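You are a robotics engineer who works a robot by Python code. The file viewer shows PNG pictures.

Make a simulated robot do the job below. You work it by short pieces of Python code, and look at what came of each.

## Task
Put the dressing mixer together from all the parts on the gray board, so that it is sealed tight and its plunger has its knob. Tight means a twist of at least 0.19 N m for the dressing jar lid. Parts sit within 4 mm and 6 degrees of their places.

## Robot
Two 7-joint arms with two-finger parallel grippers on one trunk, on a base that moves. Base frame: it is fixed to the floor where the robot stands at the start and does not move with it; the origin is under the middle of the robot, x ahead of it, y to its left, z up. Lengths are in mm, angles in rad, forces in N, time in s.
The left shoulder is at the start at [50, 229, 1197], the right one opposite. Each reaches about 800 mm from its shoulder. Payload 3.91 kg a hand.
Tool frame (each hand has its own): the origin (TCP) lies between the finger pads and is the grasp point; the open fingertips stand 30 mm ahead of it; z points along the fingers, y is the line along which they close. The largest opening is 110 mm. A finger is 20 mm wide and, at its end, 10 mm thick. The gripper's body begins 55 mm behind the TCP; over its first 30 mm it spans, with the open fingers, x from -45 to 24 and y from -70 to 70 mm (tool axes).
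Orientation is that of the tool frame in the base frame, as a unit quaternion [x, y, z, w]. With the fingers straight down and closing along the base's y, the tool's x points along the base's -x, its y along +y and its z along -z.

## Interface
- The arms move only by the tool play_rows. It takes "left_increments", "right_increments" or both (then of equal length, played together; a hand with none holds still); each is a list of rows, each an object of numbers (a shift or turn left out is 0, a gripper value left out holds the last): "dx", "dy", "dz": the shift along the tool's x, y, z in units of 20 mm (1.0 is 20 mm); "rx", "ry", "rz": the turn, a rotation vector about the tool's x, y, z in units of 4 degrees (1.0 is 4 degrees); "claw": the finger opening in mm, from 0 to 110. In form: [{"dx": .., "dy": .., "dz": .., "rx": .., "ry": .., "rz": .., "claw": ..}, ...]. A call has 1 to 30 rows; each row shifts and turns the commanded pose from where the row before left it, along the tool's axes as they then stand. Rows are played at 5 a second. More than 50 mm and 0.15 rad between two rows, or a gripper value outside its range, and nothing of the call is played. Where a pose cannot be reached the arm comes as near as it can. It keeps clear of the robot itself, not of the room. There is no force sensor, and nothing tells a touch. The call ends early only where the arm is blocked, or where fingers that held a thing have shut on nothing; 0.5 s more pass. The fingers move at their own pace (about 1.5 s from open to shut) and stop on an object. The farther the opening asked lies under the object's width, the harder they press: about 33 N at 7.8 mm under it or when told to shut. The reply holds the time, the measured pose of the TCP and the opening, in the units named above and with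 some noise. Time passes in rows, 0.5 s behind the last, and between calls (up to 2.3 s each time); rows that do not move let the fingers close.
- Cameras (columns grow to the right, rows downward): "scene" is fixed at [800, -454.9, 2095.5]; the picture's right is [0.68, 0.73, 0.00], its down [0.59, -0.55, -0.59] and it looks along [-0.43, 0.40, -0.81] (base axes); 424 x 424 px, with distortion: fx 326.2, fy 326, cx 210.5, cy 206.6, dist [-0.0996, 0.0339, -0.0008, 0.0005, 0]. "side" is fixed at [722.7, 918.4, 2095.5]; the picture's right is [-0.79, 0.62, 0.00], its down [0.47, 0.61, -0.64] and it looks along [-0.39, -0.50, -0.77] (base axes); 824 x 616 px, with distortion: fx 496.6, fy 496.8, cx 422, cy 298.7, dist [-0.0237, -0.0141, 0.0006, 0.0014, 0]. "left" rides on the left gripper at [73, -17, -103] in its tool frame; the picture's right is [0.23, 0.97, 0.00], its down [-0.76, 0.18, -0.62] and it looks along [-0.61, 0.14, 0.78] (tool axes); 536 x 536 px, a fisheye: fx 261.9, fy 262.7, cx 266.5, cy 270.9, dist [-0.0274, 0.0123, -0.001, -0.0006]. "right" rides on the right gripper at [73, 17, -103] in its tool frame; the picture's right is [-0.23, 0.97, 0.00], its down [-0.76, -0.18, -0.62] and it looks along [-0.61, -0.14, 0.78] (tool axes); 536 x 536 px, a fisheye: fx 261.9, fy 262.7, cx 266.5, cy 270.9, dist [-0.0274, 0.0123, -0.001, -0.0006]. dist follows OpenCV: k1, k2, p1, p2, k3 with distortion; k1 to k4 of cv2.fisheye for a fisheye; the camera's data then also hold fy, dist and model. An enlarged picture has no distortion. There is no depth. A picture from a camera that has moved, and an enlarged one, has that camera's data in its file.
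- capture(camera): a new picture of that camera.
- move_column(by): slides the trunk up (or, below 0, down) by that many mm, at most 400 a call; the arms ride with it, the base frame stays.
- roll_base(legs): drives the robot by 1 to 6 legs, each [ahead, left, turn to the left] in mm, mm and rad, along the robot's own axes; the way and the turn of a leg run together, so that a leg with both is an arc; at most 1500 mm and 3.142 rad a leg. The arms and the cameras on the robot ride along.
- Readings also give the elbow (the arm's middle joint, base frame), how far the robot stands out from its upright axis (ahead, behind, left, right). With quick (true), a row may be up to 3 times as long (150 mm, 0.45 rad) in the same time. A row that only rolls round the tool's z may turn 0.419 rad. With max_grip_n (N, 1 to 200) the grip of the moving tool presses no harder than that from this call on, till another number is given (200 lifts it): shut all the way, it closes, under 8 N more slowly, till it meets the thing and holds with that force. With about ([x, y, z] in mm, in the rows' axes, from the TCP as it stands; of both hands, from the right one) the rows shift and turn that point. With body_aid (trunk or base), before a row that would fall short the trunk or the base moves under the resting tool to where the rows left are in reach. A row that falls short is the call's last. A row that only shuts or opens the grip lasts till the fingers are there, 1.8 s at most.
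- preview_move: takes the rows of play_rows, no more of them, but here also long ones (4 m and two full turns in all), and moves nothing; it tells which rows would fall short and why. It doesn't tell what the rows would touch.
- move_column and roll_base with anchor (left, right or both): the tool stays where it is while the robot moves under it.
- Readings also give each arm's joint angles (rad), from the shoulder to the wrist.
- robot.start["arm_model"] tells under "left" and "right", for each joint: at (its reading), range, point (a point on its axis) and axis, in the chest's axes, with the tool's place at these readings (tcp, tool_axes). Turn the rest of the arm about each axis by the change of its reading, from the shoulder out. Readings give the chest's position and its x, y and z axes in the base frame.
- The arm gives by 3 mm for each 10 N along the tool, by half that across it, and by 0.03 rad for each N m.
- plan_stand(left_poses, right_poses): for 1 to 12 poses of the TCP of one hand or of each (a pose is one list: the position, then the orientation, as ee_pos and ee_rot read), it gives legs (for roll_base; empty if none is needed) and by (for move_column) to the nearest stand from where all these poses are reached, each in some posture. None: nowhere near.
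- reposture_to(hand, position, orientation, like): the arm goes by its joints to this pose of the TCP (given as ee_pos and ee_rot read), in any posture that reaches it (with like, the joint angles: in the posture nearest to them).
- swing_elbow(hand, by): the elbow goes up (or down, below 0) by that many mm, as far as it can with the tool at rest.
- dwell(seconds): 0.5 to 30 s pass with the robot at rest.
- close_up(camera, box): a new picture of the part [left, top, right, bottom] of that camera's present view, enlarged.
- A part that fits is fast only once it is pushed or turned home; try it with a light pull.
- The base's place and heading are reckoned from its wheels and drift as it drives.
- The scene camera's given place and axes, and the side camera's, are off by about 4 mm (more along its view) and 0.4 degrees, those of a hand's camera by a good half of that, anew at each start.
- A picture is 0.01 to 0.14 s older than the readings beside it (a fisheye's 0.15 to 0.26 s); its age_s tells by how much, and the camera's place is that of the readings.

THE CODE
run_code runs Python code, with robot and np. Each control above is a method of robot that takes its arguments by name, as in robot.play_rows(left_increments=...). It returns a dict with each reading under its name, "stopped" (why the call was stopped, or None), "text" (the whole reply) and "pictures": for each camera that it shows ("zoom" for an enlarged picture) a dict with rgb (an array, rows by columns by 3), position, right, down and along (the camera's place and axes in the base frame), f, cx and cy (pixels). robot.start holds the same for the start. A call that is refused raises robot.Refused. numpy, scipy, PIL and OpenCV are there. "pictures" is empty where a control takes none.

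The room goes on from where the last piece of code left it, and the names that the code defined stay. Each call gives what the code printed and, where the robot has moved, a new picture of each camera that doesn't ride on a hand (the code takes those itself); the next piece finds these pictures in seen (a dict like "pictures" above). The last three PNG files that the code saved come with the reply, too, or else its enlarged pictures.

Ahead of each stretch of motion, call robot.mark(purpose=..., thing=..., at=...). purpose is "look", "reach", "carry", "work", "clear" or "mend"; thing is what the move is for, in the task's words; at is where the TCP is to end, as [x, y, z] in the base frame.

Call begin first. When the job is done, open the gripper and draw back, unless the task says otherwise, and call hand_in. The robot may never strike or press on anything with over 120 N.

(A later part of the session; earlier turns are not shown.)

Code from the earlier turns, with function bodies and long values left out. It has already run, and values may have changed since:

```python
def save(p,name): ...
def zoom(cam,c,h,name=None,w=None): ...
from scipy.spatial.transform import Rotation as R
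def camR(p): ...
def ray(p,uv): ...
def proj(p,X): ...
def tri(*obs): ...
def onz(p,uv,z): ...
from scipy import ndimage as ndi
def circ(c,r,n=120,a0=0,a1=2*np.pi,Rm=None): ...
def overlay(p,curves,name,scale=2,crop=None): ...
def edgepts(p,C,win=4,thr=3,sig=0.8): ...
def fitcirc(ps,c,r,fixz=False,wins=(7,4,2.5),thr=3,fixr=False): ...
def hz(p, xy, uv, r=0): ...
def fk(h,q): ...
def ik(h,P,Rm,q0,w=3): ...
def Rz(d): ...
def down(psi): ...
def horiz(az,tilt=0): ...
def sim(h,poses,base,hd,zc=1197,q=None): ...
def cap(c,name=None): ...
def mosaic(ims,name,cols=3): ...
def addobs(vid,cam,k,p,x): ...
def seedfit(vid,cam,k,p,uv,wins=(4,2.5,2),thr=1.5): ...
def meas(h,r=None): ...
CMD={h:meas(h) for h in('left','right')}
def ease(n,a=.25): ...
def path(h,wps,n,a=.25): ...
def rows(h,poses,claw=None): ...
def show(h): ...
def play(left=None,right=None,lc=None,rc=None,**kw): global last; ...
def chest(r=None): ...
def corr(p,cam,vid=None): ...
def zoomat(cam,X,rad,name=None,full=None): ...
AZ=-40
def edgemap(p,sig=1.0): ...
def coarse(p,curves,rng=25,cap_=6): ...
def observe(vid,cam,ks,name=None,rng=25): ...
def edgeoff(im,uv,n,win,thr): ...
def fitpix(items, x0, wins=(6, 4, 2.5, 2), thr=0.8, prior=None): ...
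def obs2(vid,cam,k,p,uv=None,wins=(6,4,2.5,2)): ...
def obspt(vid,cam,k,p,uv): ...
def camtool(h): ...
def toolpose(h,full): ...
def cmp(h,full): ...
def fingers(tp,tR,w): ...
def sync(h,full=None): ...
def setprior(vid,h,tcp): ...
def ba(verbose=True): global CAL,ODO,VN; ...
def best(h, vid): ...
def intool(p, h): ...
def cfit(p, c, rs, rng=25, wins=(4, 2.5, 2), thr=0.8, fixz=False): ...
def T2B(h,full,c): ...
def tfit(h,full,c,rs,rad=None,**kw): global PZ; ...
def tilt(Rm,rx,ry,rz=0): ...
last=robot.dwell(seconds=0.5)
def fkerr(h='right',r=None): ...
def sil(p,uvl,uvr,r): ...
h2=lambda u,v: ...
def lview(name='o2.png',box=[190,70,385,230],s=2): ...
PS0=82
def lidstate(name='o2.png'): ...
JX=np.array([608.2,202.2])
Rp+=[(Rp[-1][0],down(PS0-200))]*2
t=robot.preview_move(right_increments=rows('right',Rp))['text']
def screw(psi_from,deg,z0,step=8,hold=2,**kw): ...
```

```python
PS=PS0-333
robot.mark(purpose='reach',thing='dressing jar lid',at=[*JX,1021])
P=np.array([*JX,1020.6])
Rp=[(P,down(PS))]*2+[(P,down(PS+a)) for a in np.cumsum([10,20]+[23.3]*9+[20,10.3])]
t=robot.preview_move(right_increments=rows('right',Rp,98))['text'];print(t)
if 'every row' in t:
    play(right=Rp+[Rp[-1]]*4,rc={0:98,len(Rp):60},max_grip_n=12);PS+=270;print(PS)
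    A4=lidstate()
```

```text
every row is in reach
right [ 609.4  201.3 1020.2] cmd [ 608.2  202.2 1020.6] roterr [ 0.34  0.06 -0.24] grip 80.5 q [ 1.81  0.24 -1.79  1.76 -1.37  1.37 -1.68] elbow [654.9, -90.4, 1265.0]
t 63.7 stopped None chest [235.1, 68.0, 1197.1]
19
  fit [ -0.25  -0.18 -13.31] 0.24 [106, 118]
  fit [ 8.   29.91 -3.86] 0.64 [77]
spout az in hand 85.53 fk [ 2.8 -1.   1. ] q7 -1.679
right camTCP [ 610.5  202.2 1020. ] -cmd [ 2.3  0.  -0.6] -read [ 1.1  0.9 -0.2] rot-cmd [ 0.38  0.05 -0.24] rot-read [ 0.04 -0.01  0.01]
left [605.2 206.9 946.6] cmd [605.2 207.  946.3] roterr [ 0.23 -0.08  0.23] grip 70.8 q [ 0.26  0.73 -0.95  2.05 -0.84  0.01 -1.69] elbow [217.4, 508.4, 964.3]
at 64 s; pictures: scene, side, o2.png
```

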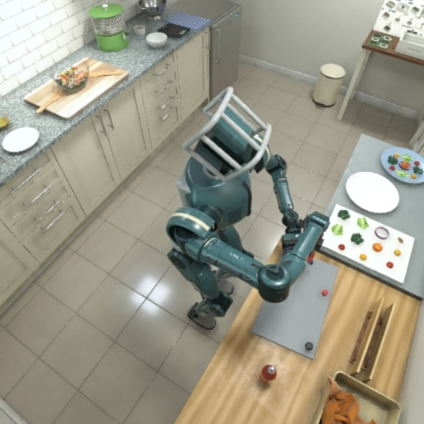

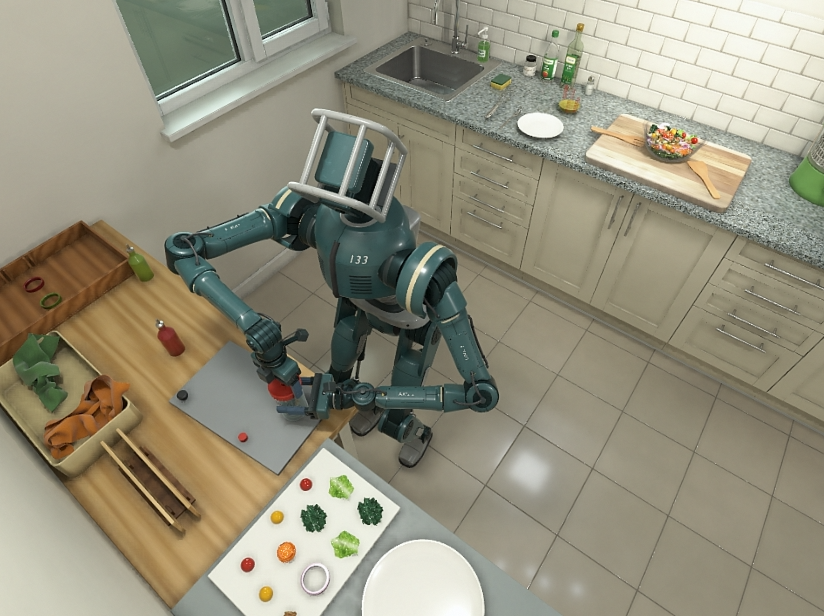

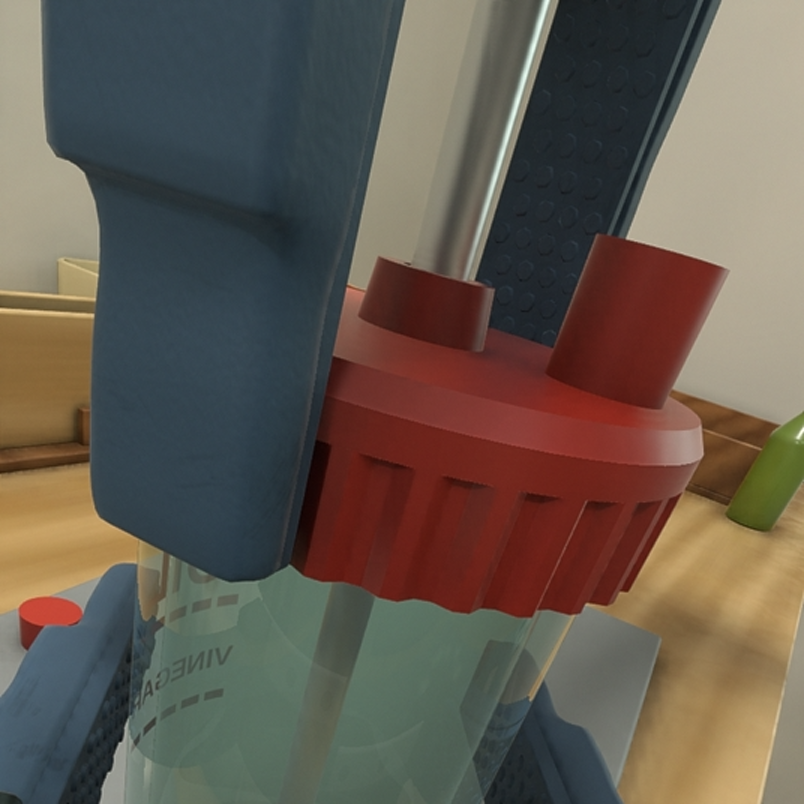

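```python
def spoutaz(guess,f=None):
    f=f or cap('right')
    c,i2=tfit('right',f,[-.4,-.3,-13.4],[(40.8,0),(38.8,3,90,270)],rad=50,rng=8)
    im=ndi.gaussian_filter(PZ['rgb'][...,0].astype(float),1);sc=[]
    A=np.arange(guess-10,guess+70,.25)
    for a in A:
        s=c+Rz(a)@[25.8,0,17.4];u1=proj(PZ,circ(s,4.4,40));u2=proj(PZ,circ(s,5.4,40))
        sc.append(np.mean(ndi.map_coordinates(im,u2.T[::-1],order=1)-ndi.map_coordinates(im,u1.T[::-1],order=1)))
    return A[int(np.argmax(sc))]
def lag(): return np.degrees(R.from_matrix(meas('right')[1]@CMD['right'][1].T).as_rotvec())[2]
az0=spoutaz(188);print(az0)
robot.mark(purpose='work',thing='dressing jar lid',at=[*JX,1018])
z=1020.0;tot=333
for i in range(6):
    n=5;deg=40
    play(right=[(np.array([*JX,z-deg*k/n/360*4]),down(PS-deg*k/n)) for k in range(1,n+1)]);PS-=deg;z-=deg/90;tot+=deg
    az=spoutaz(az0);print('total',tot,'lag',lag().round(2),'slip',az-az0,fkerr())
    if last['stopped'] or lag()>0.6 or az-az0>4: break
A5=lview('o2.png',[180,70,390,290],1.5)
```

```text
fit [ -0.27  -0.19 -13.28] 0.24 [108, 117]
189.25
right [ 609.1  201.3 1019.7] cmd [ 608.2  202.2 1019.6] roterr [ 0.32 -0.18 -0.45] grip 80.5 q [ 1.84  0.23 -1.82  1.76 -1.35  1.34 -0.98] elbow [655.3, -92.3, 1270.9]
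t 65.1 stopped None chest [235.2, 68.0, 1197.1]
  fit [ -0.24  -0.22 -13.39] 0.23 [108, 119]
total 373 lag -0.45 slip 0.0 [ 2.5 -0.8  2.1]
right [ 609.2  201.3 1020.5] cmd [ 608.2  202.2 1019.1] roterr [ 0.08 -0.31 -0.44] grip 80.5 q [ 1.89  0.22 -1.87  1.76 -1.3   1.3  -0.29] elbow [648.1, -88.8, 1286.6]
t 66.4 stopped None chest [235.1, 67.9, 1196.4]
  fit [ -0.27  -0.24 -13.35] 0.24 [108, 119]
total 413 lag -0.44 slip 0.0 [ 2.5 -0.4  3. ]
right [ 609.1  201.4 1020. ] cmd [ 608.2  202.2 1018.7] roterr [ 0.06 -0.25 -0.45] grip 80.5 q [ 1.93  0.2  -1.92  1.76 -1.26  1.25  0.39] elbow [645.1, -82.5, 1297.7]
t 67.7 stopped None chest [235.1, 67.9, 1197.3]
  fit [ -0.29  -0.24 -13.4 ] 0.21 [95, 117]
total 453 lag -0.45 slip 0.25 [ 2.  -0.6  1.2]
right [ 609.7  201.7 1018.8] cmd [ 608.2  202.2 1018.2] roterr [ 0.05 -0.47 -0.57] grip 80.5 q [ 1.99  0.18 -1.99  1.76 -1.2   1.18  1.07] elbow [636.8, -76.0, 1314.1]
t 69.0 stopped None chest [235.1, 68.0, 1197.4]
  fit [ -0.28  -0.22 -13.39] 0.21 [96, 119]
total 493 lag -0.57 slip 0.25 [ 2.1 -0.6  1.2]
right [ 608.   202.5 1018.5] cmd [ 608.2  202.2 1017.8] roterr [ 0.11 -0.23 -0.15] grip 80.4 q [ 2.07  0.14 -2.08  1.76 -1.11  1.1   1.72] elbow [625.8, -70.9, 1336.9]
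t 70.6 stopped None chest [235.7, 68.2, 1194.7]
  fit [ -1.28  -0.27 -13.22] 0.21 [98, 118]
total 533 lag -0.15 slip 2.25 [ 2.  -1.4  2.1]
right [ 609.   201.9 1016.5] cmd [ 608.2  202.2 1017.3] roterr [-0.04 -0.11  0.76] grip 81.0 q [ 2.14  0.09 -2.16  1.76 -1.02  1.02  2.36] elbow [614.2, -63.0, 1353.8]
t 71.9 stopped None chest [236.1, 68.2, 1194.7]
  fit [ -1.08  -0.33 -12.  ] 0.23 [96, 120]
total 573 lag 0.76 slip 26.5 [ 1.9 -1.5  1.2]
at 72 s; pictures: scene, side, o2.png
```

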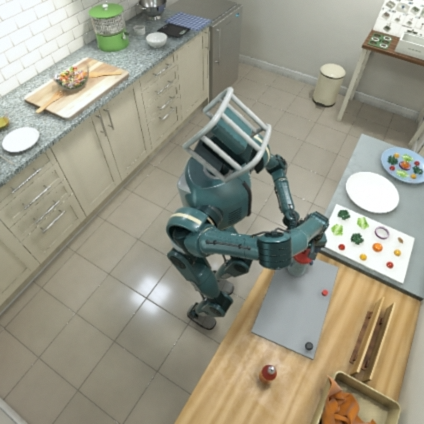

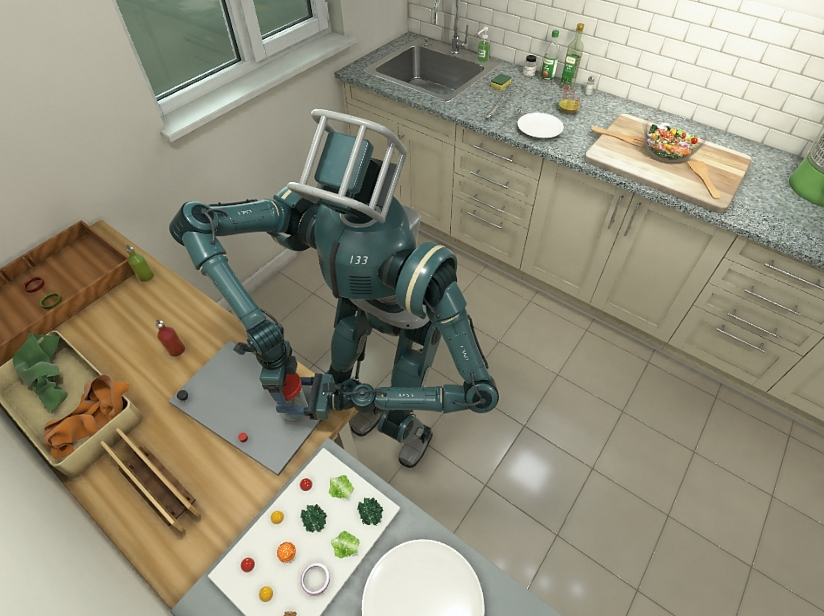

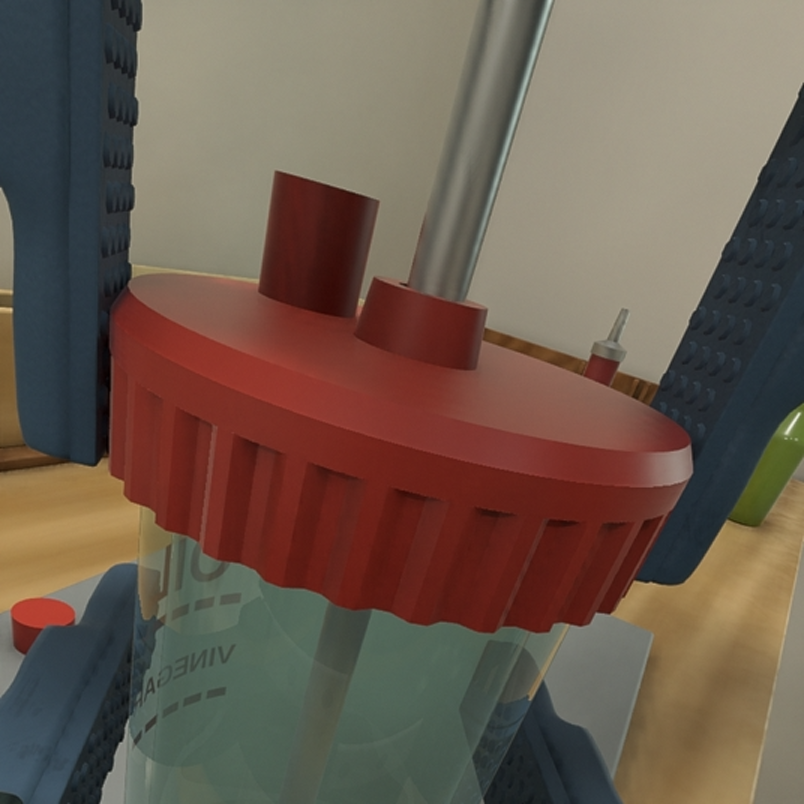

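```python
show('left')
robot.mark(purpose='clear',thing='dressing jar lid',at=[612,202,1055])
play(right=[CMD['right']]*2,rc=98)
f=cap('right');azf=spoutaz(215,f);print('spout az base',azf+PS)
DC=down(-200)
Rp=path('right',[([610,202,1052],down(PS)),([660,200,1072],down(-212)),([748,195,1015],down(-202)),([758.2,194.6,930],DC)],13);Rp+=[Rp[-1]]*2
t=robot.preview_move(right_increments=rows('right',Rp))['text'];print(t)
print(np.array([[p[0]-JX[0],p[2]-30] for p,_ in Rp]).round().T)
if 'every row' in t:
    robot.mark(purpose='reach',thing='spout cap',at=[758.2,194.6,903])
    play(right=Rp,rc={6:40});print(fkerr())
    f=cap('right','r15');cmp('right',f);show('left')
    b,i1=tfit('right',f,[0,0,-47.3],[(11,0)],rad=28);mosaic([i1],'o1.png')
    A6=lview('o2.png',[180,70,390,290],1.5)
```

```text
left [605.4 206.3 946.5] cmd [605.2 207.  946.3] roterr [ 0.41 -0.06 -0.97] grip 70.6 q [ 0.27  0.73 -0.95  2.04 -0.83  0.03 -1.69] elbow [222.0, 510.2, 965.0]
right [ 609.   201.8 1016.4] cmd [ 608.2  202.2 1017.3] roterr [ 0.07 -0.15 -0.33] grip 98.2 q [ 2.14  0.09 -2.16  1.76 -1.02  1.02  2.37] elbow [614.1, -60.3, 1356.5]
t 72.7 stopped None chest [236.0, 68.2, 1194.7]
  fit [ -0.92  -1.37 -11.96] 0.21 [105, 118]
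spout az base -1.0
every row is in reach
[[   0.    1.    3.   29.   59.   89.  117.  136.  143.  147.  149.  150.  150.  150.  150.]
 [ 993. 1008. 1025. 1038. 1041. 1032. 1014.  993.  971.  944.  920.  905.  900.  900.  900.]]
right [759.1 195.8 930.6] cmd [758.2 194.6 930. ] roterr [ 0.07 -0.25 -0.39] grip 65.6 q [ 1.78  0.12 -2.21  1.21 -1.12  1.1   1.59] elbow [652.2, -54.7, 1246.5]
t 76.2 stopped None chest [235.7, 67.9, 1197.1]
[ 2.3 -0.2  0.8]
right camTCP [760.3 196.1 928.6] -cmd [ 2.1  1.5 -1.4] -read [ 1.2  0.3 -2. ] rot-cmd [ 0.2  -0.25 -0.35] rot-read [ 0.12 -0.01  0.05]
left [605.5 206.9 946.5] cmd [605.2 207.  946.3] roterr [ 0.3  -0.11  0.31] grip 70.6 q [ 0.26  0.73 -0.95  2.04 -0.84  0.01 -1.69] elbow [220.7, 508.9, 967.1]
  fit [  1.23   1.02 -46.44] 0.24 [119]
at 78 s; pictures: scene, side, r15.png, o1.png, o2.png
```

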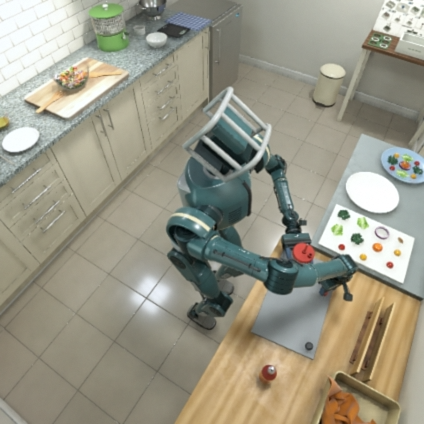

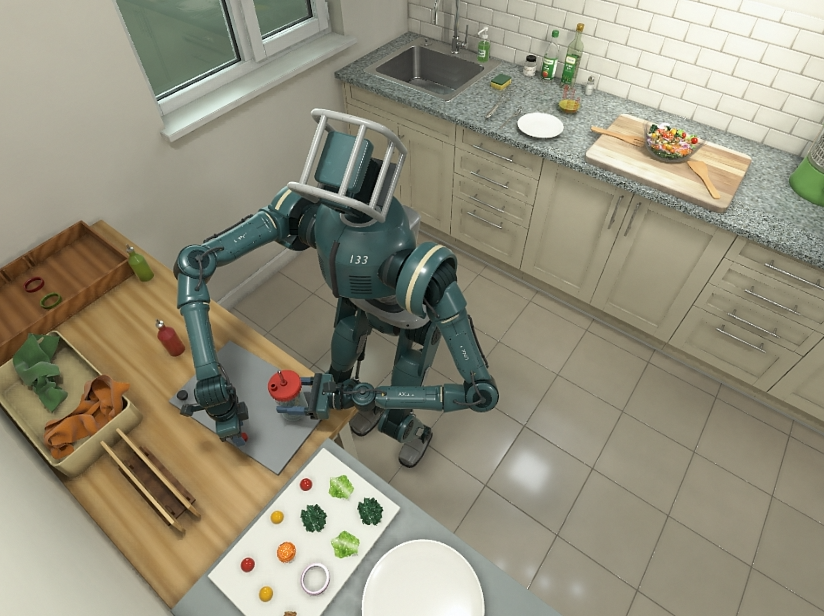

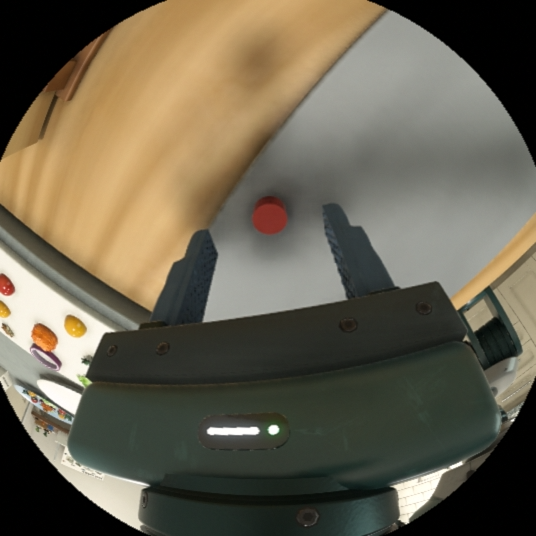

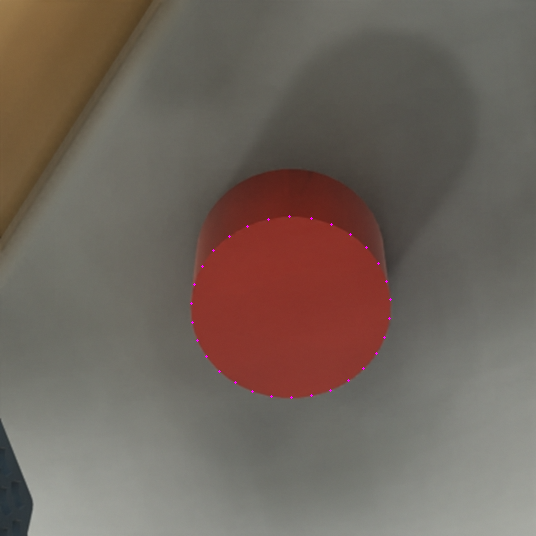

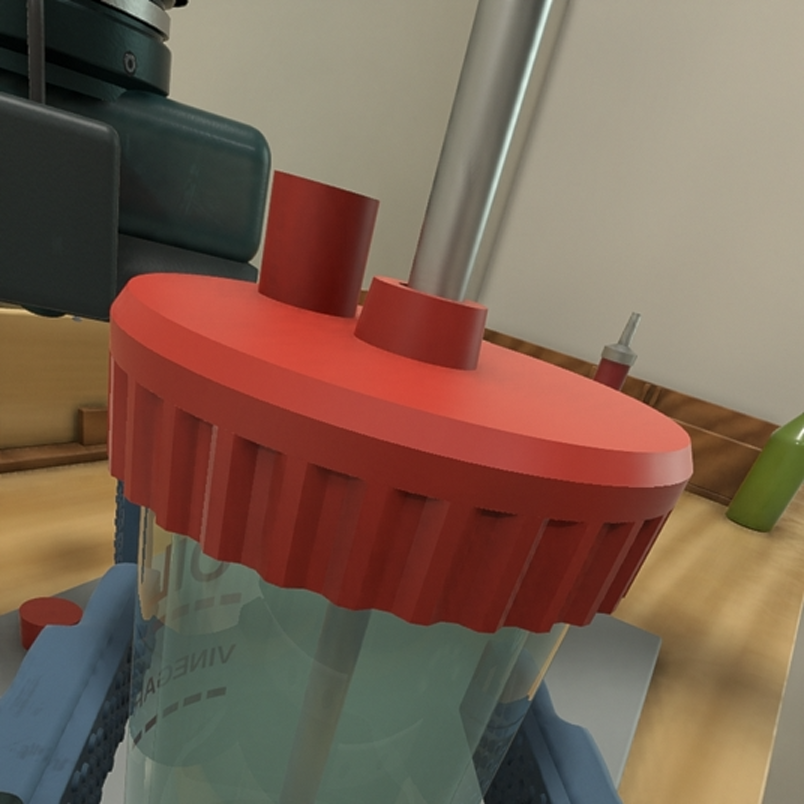

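```python
f=cap('right');b,i1=tfit('right',f,[1.2,1,-46.4],[(11,0)],rad=28)
print('cap height',b[2]-fitpix([(PZ,lambda y:circ([b[0],b[1],y[0]],11,60,np.radians(120),np.radians(220)))],[b[2]-13],(6,4,2))[0])
G=CMD['right'][0]+Rz(-200)@(b+[0,.3,20.5]);print(G)
Rp=path('right',[(G,DC)],4)
play(right=Rp+[Rp[-1]]*5,rc={0:34,5:0},max_grip_n=33);print(fkerr())
f=cap('right');CAPT,i1=tfit('right',f,[0,0,-20.5],[(11,0)],rad=24);mosaic([i1],'o1.png')
ps=corr(zoomat('side',[620,203,1025],55),'side')
s1,i2=cfit(ps,[636,202,1021],[(4.9,0),(8,0)],rng=15,fixz=True);l1,i3=cfit(ps,[610,202.5,1003.7],[(40.8,0),(38.8,3,20,140)],rng=12,fixz=True);mosaic([i2,i3],'o2.png')
```

```text
fit [  1.18   1.17 -46.61] 0.01 [119]
cap height [12.92652218]
[756.58987731 193.62461049 903.88693956]
right [756.2 192.2 903.8] cmd [756.6 193.6 903.9] roterr [ 0.07 -0.25 -0.39] grip 21.1 q [ 1.73  0.11 -2.23  1.19 -1.15  1.06  1.6 ] elbow [654.7, -52.6, 1231.9]
t 79.8 stopped None chest [235.6, 67.9, 1197.1]
[ 1.9 -1.8 -0.1]
  fit [  0.15  -0.16 -19.52] 0.26 [100]
  fit [ 637.03  200.76 1021.  ] 0.0 [120, 120]
  fit [ 611.14  202.26 1003.7 ] 0.0 [116, 120]
at 80 s; pictures: scene, side, o1.png, o2.png
```

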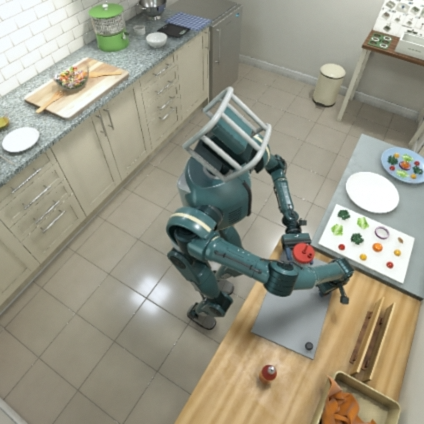

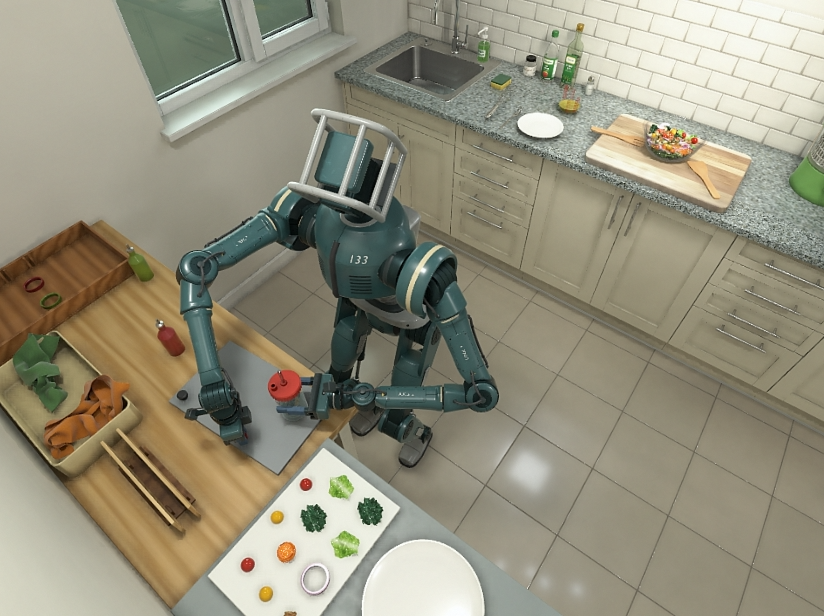

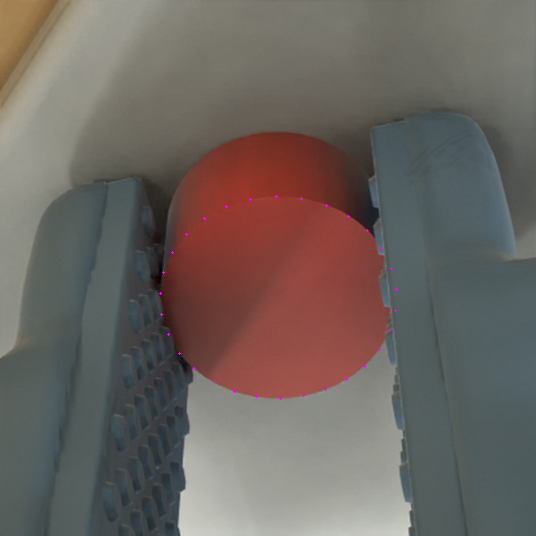

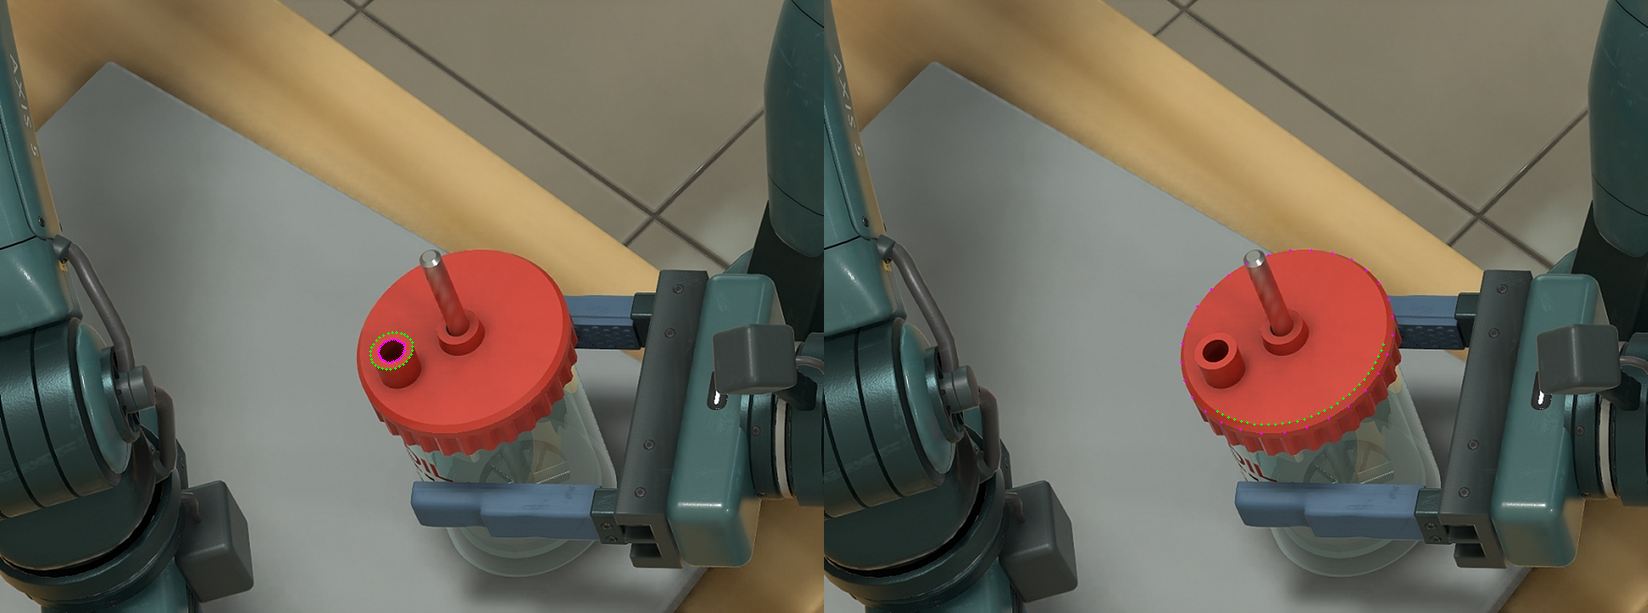

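```python
SX=np.array([634.9,200.9])
Rp=path('right',[([750,194,990],DC),([700,197,1080],DC),([645,200.5,1098],DC),([*SX,1088],DC),([*SX,1066],DC)],14);Rp+=[Rp[-1]]*2
t=robot.preview_move(right_increments=rows('right',Rp))['text'];print(t)
print(np.array([[p[0]-JX[0],p[2]-32.5] for p,_ in Rp]).round().T)
if 'every row' in t:
    robot.mark(purpose='carry',thing='spout cap',at=[*SX,1044])
    play(right=Rp);print(fkerr())
    f=cap('right');CAPT,i1=tfit('right',f,CAPT,[(11,0)],rad=24,rng=8)
    c,i2=tfit('right',f,[24.8,7.6,-62.3],[(40.8,0,90,280),(38.8,3,90,270)],rad=52,rng=15);PLID=PZ
    mosaic([i1,i2],'o1.png')
    PL_=lview('o2.png',[215,55,325,165],2)
```

```text
every row is in reach
[[ 148.  148.  147.  145.  142.  134.  121.  105.   87.   60.   35.   27.   27.   27.   27.   27.]
 [ 875.  888.  907.  933.  959.  986. 1013. 1036. 1050. 1061. 1065. 1050. 1038. 1034. 1034. 1034.]]
right [ 636.3  201.4 1065.5] cmd [ 634.9  200.9 1066. ] roterr [ 0.07 -0.25 -0.39] grip 21.1 q [ 2.15  0.17 -2.07  1.67 -1.    1.19  1.92] elbow [614.6, -80.1, 1356.8]
t 83.1 stopped None chest [235.6, 67.9, 1196.6]
[ 1.7 -0.6  1. ]
  fit [  0.19  -0.16 -19.59] 0.27 [99]
  fit [ 24.29   7.64 -59.87] 0.2 [105, 109]
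at 83 s; pictures: scene, side, o1.png, o2.png
```

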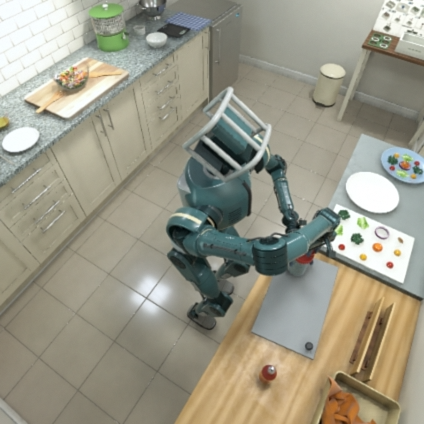

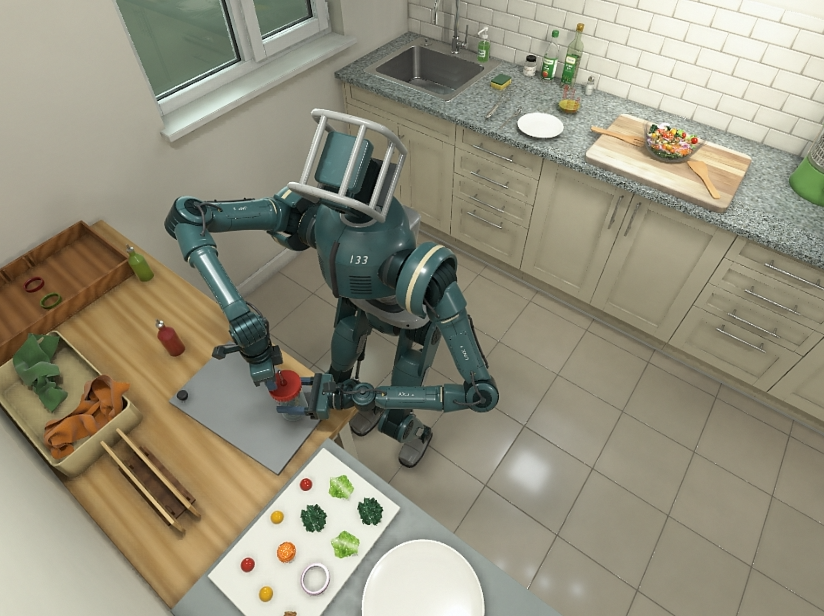

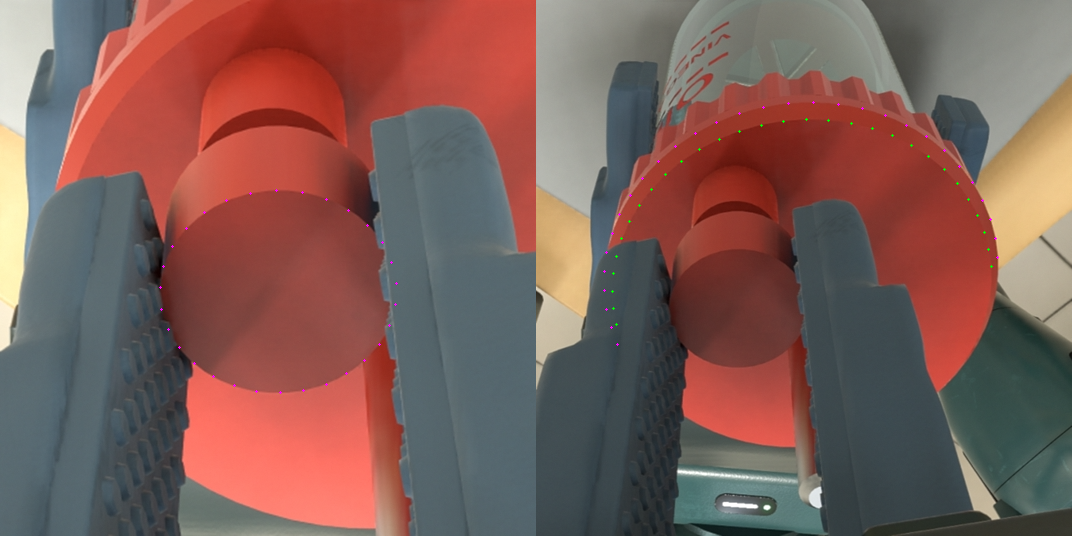

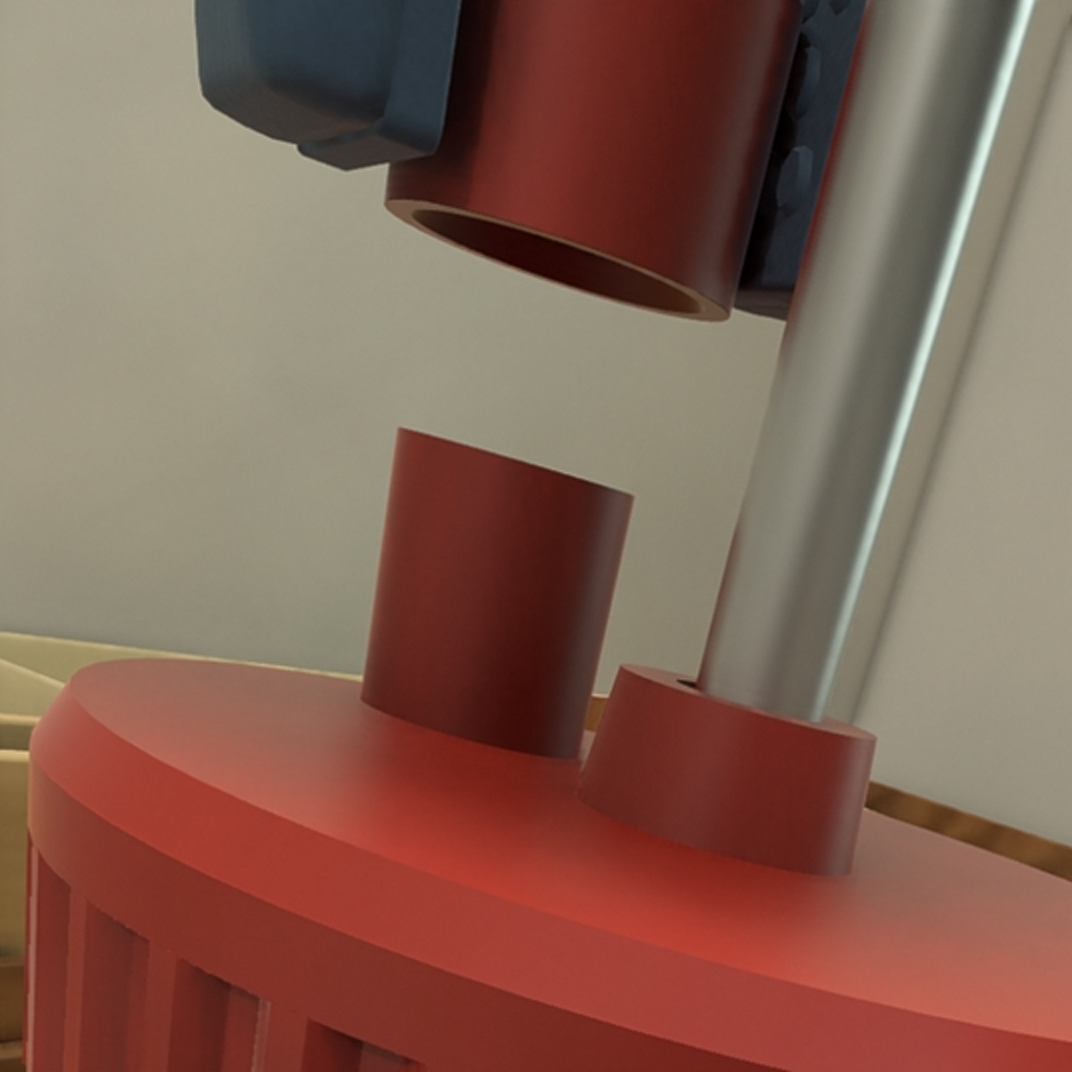

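```python
sl=sil(PL_,h2(398.5,429),h2(633.5,496),8);cl=sil(PL_,h2(385.5,203),h2(730.5,316),11);ci=sil(PL_,h2(411,213),h2(700,308),9.2)
print(sl,cl,ci,'left: spout-cap',Rz(AZ)@(sl[0]-cl[0]))
dz=(sl[0]-cl[0])[2]-13
s,i1=tfit('right',f,[0,0,CAPT[2]+dz],[(8,0,115,215)],rad=20,rng=20,fixz=True);mosaic([i1],'o1.png')
print('right: spout-cap',Rz(-200)@(s-CAPT),' via lid',Rz(-200.35)@(c-CAPT)+[25.9,-1.3,17.3])
```

```text
(array([27.61259142, 16.51950144, 76.72572675]), array([76.7, 76.8])) (array([26.34915268, 16.03798061, 86.64343902]), array([86.8, 86.5])) (array([25.97957392, 16.23306756, 86.55832975]), array([86.7, 86.4])) left: spout-cap [ 1.27736585 -0.44325641 -9.91771227]
  fit [ -0.04  -0.64 -42.51] 0.0 [120]
right: spout-cap [  0.38144336   0.37166509 -22.91778248]  via lid [  0.58588301  -0.23547413 -22.98207445]
at 83 s; pictures: o1.png
```

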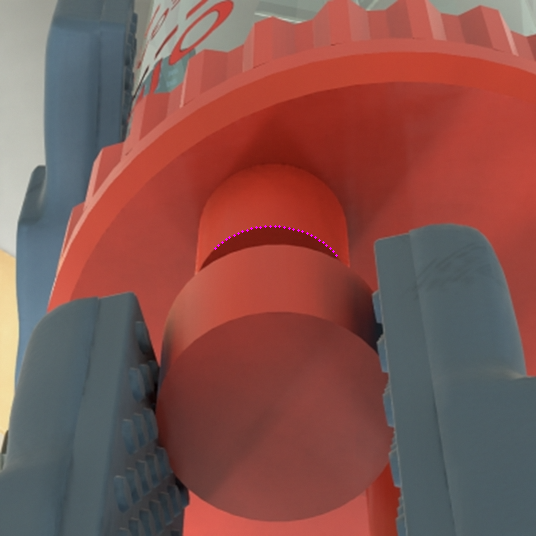

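```python
SX=np.array([635.2,201.1])
play(right=[(np.array([*SX,z]),DC) for z in(1062,1058,1055,1052,1049,1046,1044,1043,1043)]);print(fkerr())
f=cap('right');ct,i1=tfit('right',f,CAPT,[(11,0)],rad=24,rng=8)
c,i2=tfit('right',f,[24.3,7.6,-40],[(40.8,0,90,280),(38.8,3,90,270)],rad=52,rng=20);print('cap top over spout top',ct[2]-c[2]-17.3)
mosaic([i1,i2],'o1.png')
PL_=lview('o2.png',[215,55,325,165],2)
```

```text
right [ 635.4  201.9 1048. ] cmd [ 635.2  201.1 1043. ] roterr [ 0.26 -0.51 -0.39] grip 21.1 q [ 2.12  0.16 -2.09  1.68 -1.03  1.15  1.94] elbow [619.8, -82.5, 1350.9]
t 85.0 stopped None chest [235.3, 67.8, 1196.7]
[ 2.4 -0.9  5.6]
  fit [  0.19  -0.17 -19.59] 0.26 [102]
  fit [ 24.21   7.58 -42.01] 0.13 [92, 99]
cap top over spout top 5.125170029250516
at 85 s; pictures: scene, side, o1.png, o2.png
```

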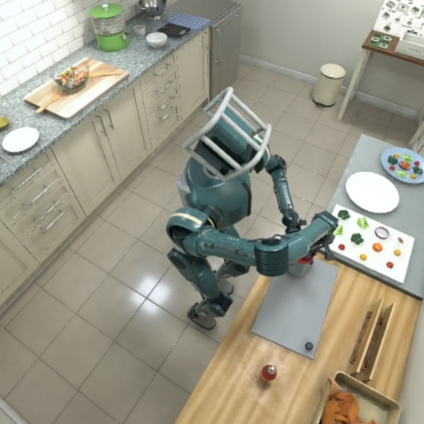

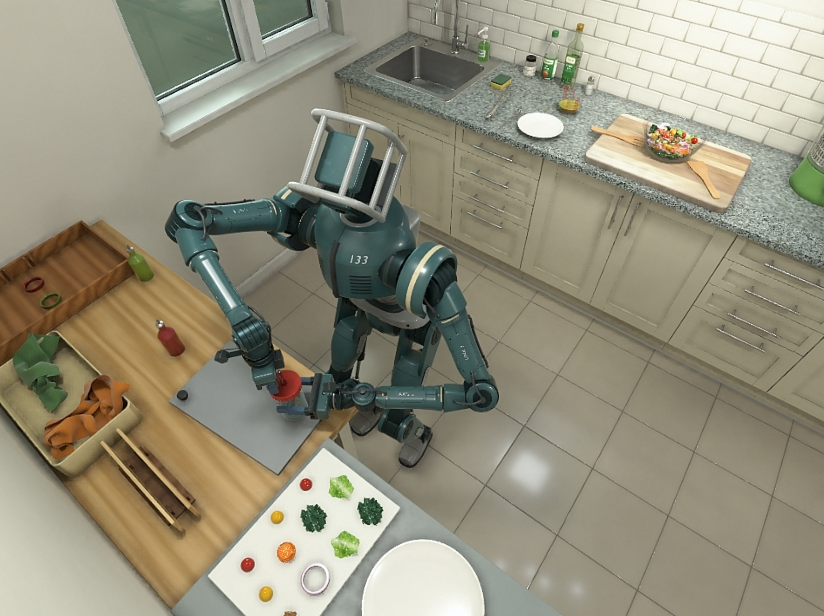

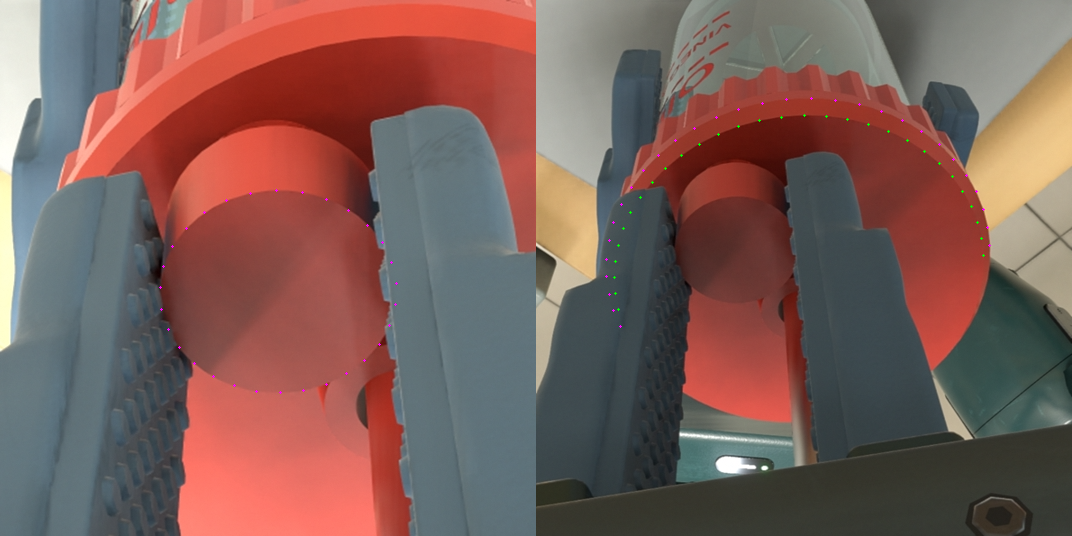

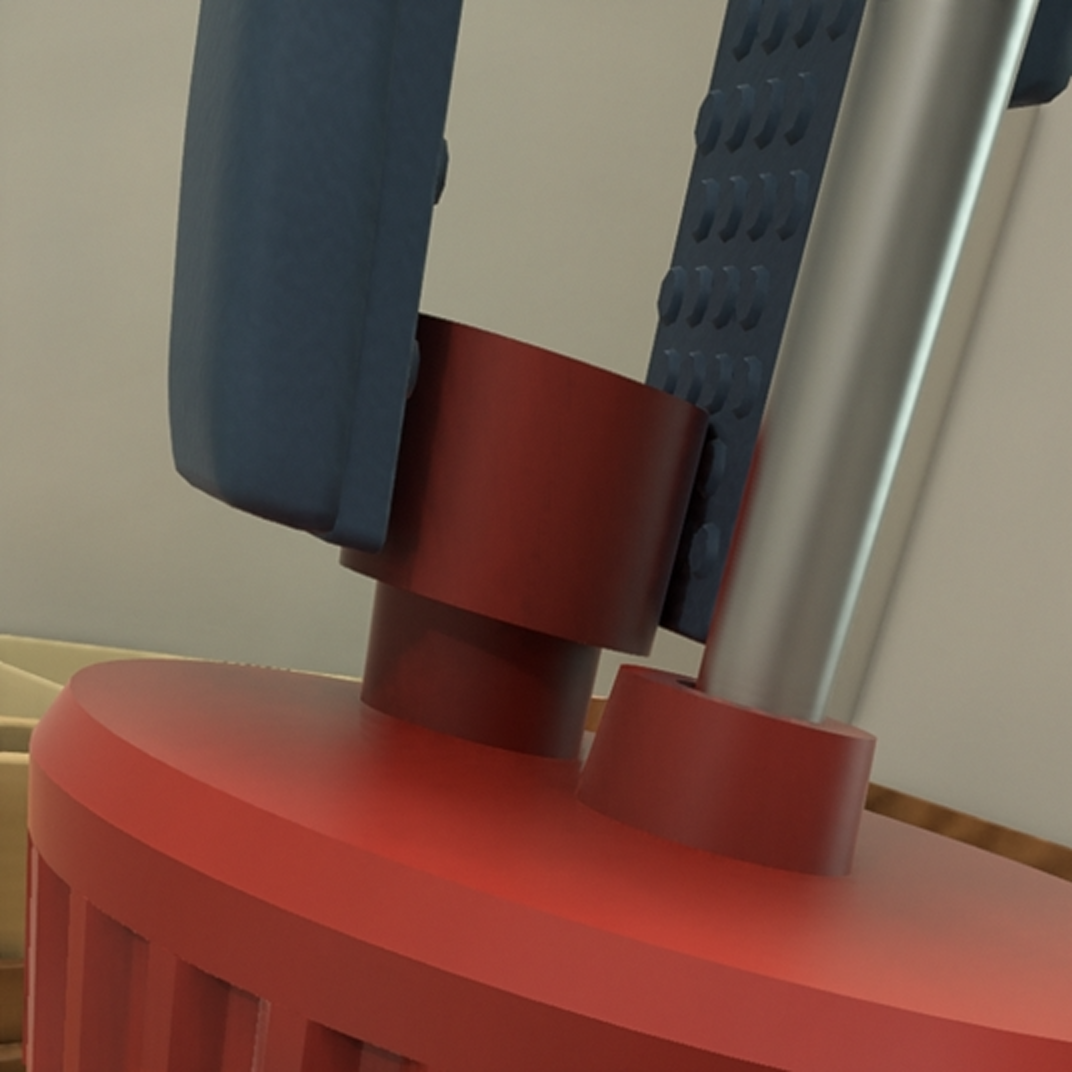

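```python
def capstate():
    f=cap('right');ct,i1=tfit('right',f,CAPT,[(11,0)],rad=24,rng=8)
    c,i2=tfit('right',f,[24.3,7.6,-41],[(40.8,0,90,280),(38.8,3,90,270)],rad=52,rng=20);print('cap top over spout top',ct[2]-c[2]-17.3,fkerr())
robot.mark(purpose='work',thing='spout cap',at=[*SX,1045])
play(right=[(np.array([*SX,z]),DC) for z in(1041,1039,1038.5,1038.5,1038.5)]);capstate()
PL_=lview('o2.png',[215,55,325,165],2)
```

```text
right [ 635.3  200.1 1047.2] cmd [ 635.2  201.1 1038.5] roterr [ 0.37 -0.53 -0.39] grip 21.1 q [ 2.12  0.16 -2.09  1.68 -1.04  1.15  1.94] elbow [621.3, -79.0, 1350.6]
t 86.1 stopped None chest [234.5, 68.0, 1196.3]
  fit [  0.21  -0.18 -19.6 ] 0.29 [101]
  fit [ 24.57   8.08 -41.06] 0.23 [106, 110]
cap top over spout top 4.156112196754314 [ 3.3 -0.4  9.4]
at 86 s; pictures: scene, side, o2.png
```

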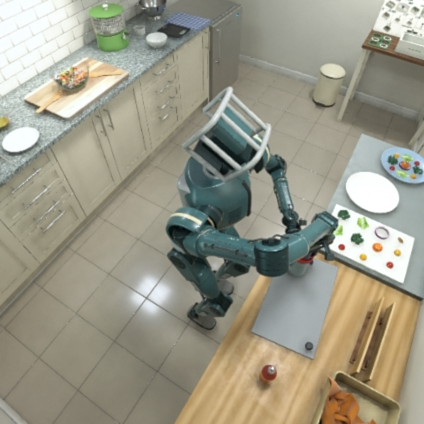

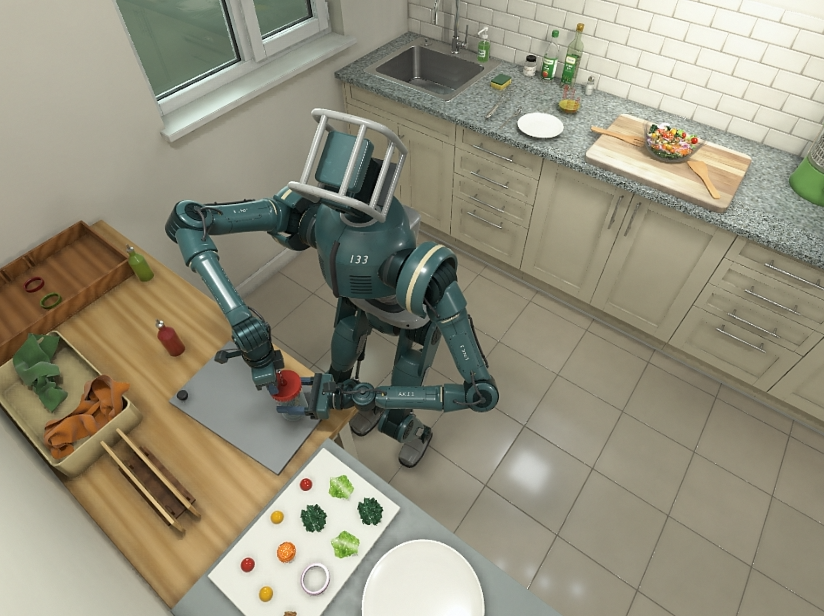

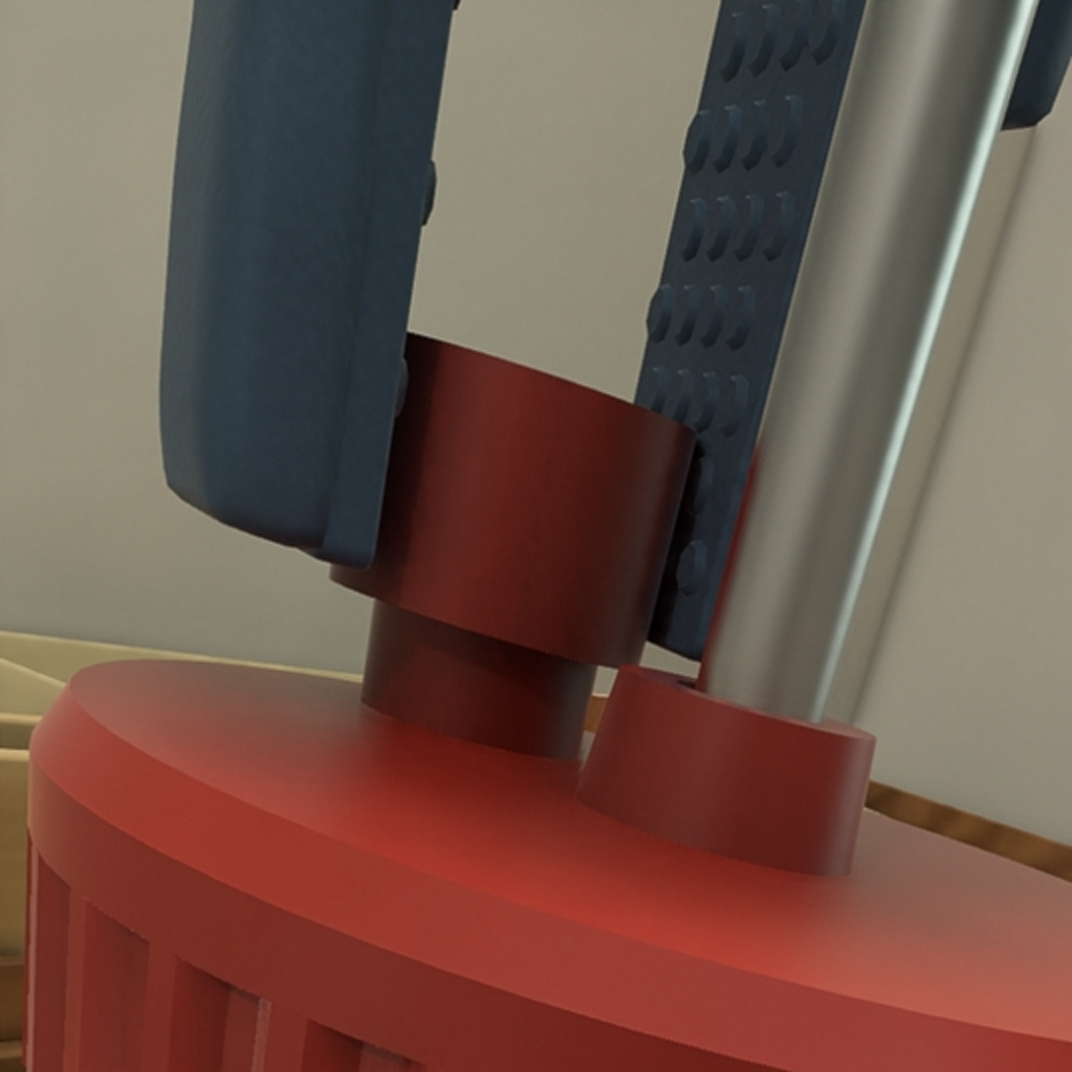

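```python
play(right=[(np.array([*SX,z]),DC) for z in(1036.5,1035.5,1035.5,1035.5)]);capstate()
PL_=lview('o1.png',[215,55,325,165],1.5)
play(right=[(np.array([*SX,z]),DC) for z in(1041,1046,1048.3,1049,1049,1049)]);capstate()
PL_=lview('o2.png',[215,55,325,165],1.5)
```

```text
right [ 635.3  200.2 1047.2] cmd [ 635.2  201.1 1035.5] roterr [ 0.48 -0.55 -0.39] grip 21.1 q [ 2.12  0.16 -2.09  1.68 -1.04  1.14  1.94] elbow [621.5, -77.3, 1347.6]
t 87.0 stopped None chest [234.3, 67.9, 1196.3]
  fit [  0.18  -0.18 -19.53] 0.25 [100]
  fit [ 24.57   8.09 -41.01] 0.2 [97, 101]
cap top over spout top 4.175286268103676 [ 3.  -0.1 11.7]
right [ 635.2  200.  1047.7] cmd [ 635.2  201.1 1049. ] roterr [ 0.07 -0.25 -0.28] grip 21.1 q [ 2.12  0.16 -2.09  1.68 -1.03  1.16  1.94] elbow [621.3, -78.7, 1347.5]
t 88.3 stopped None chest [236.4, 68.2, 1196.7]
  fit [  0.21  -0.19 -19.58] 0.25 [103]
  fit [ 24.72   7.9  -41.79] 0.23 [94, 105]
cap top over spout top 4.910036793019387 [ 1.8 -0.8 -0.5]
at 88 s; pictures: scene, side, o1.png, o2.png
```

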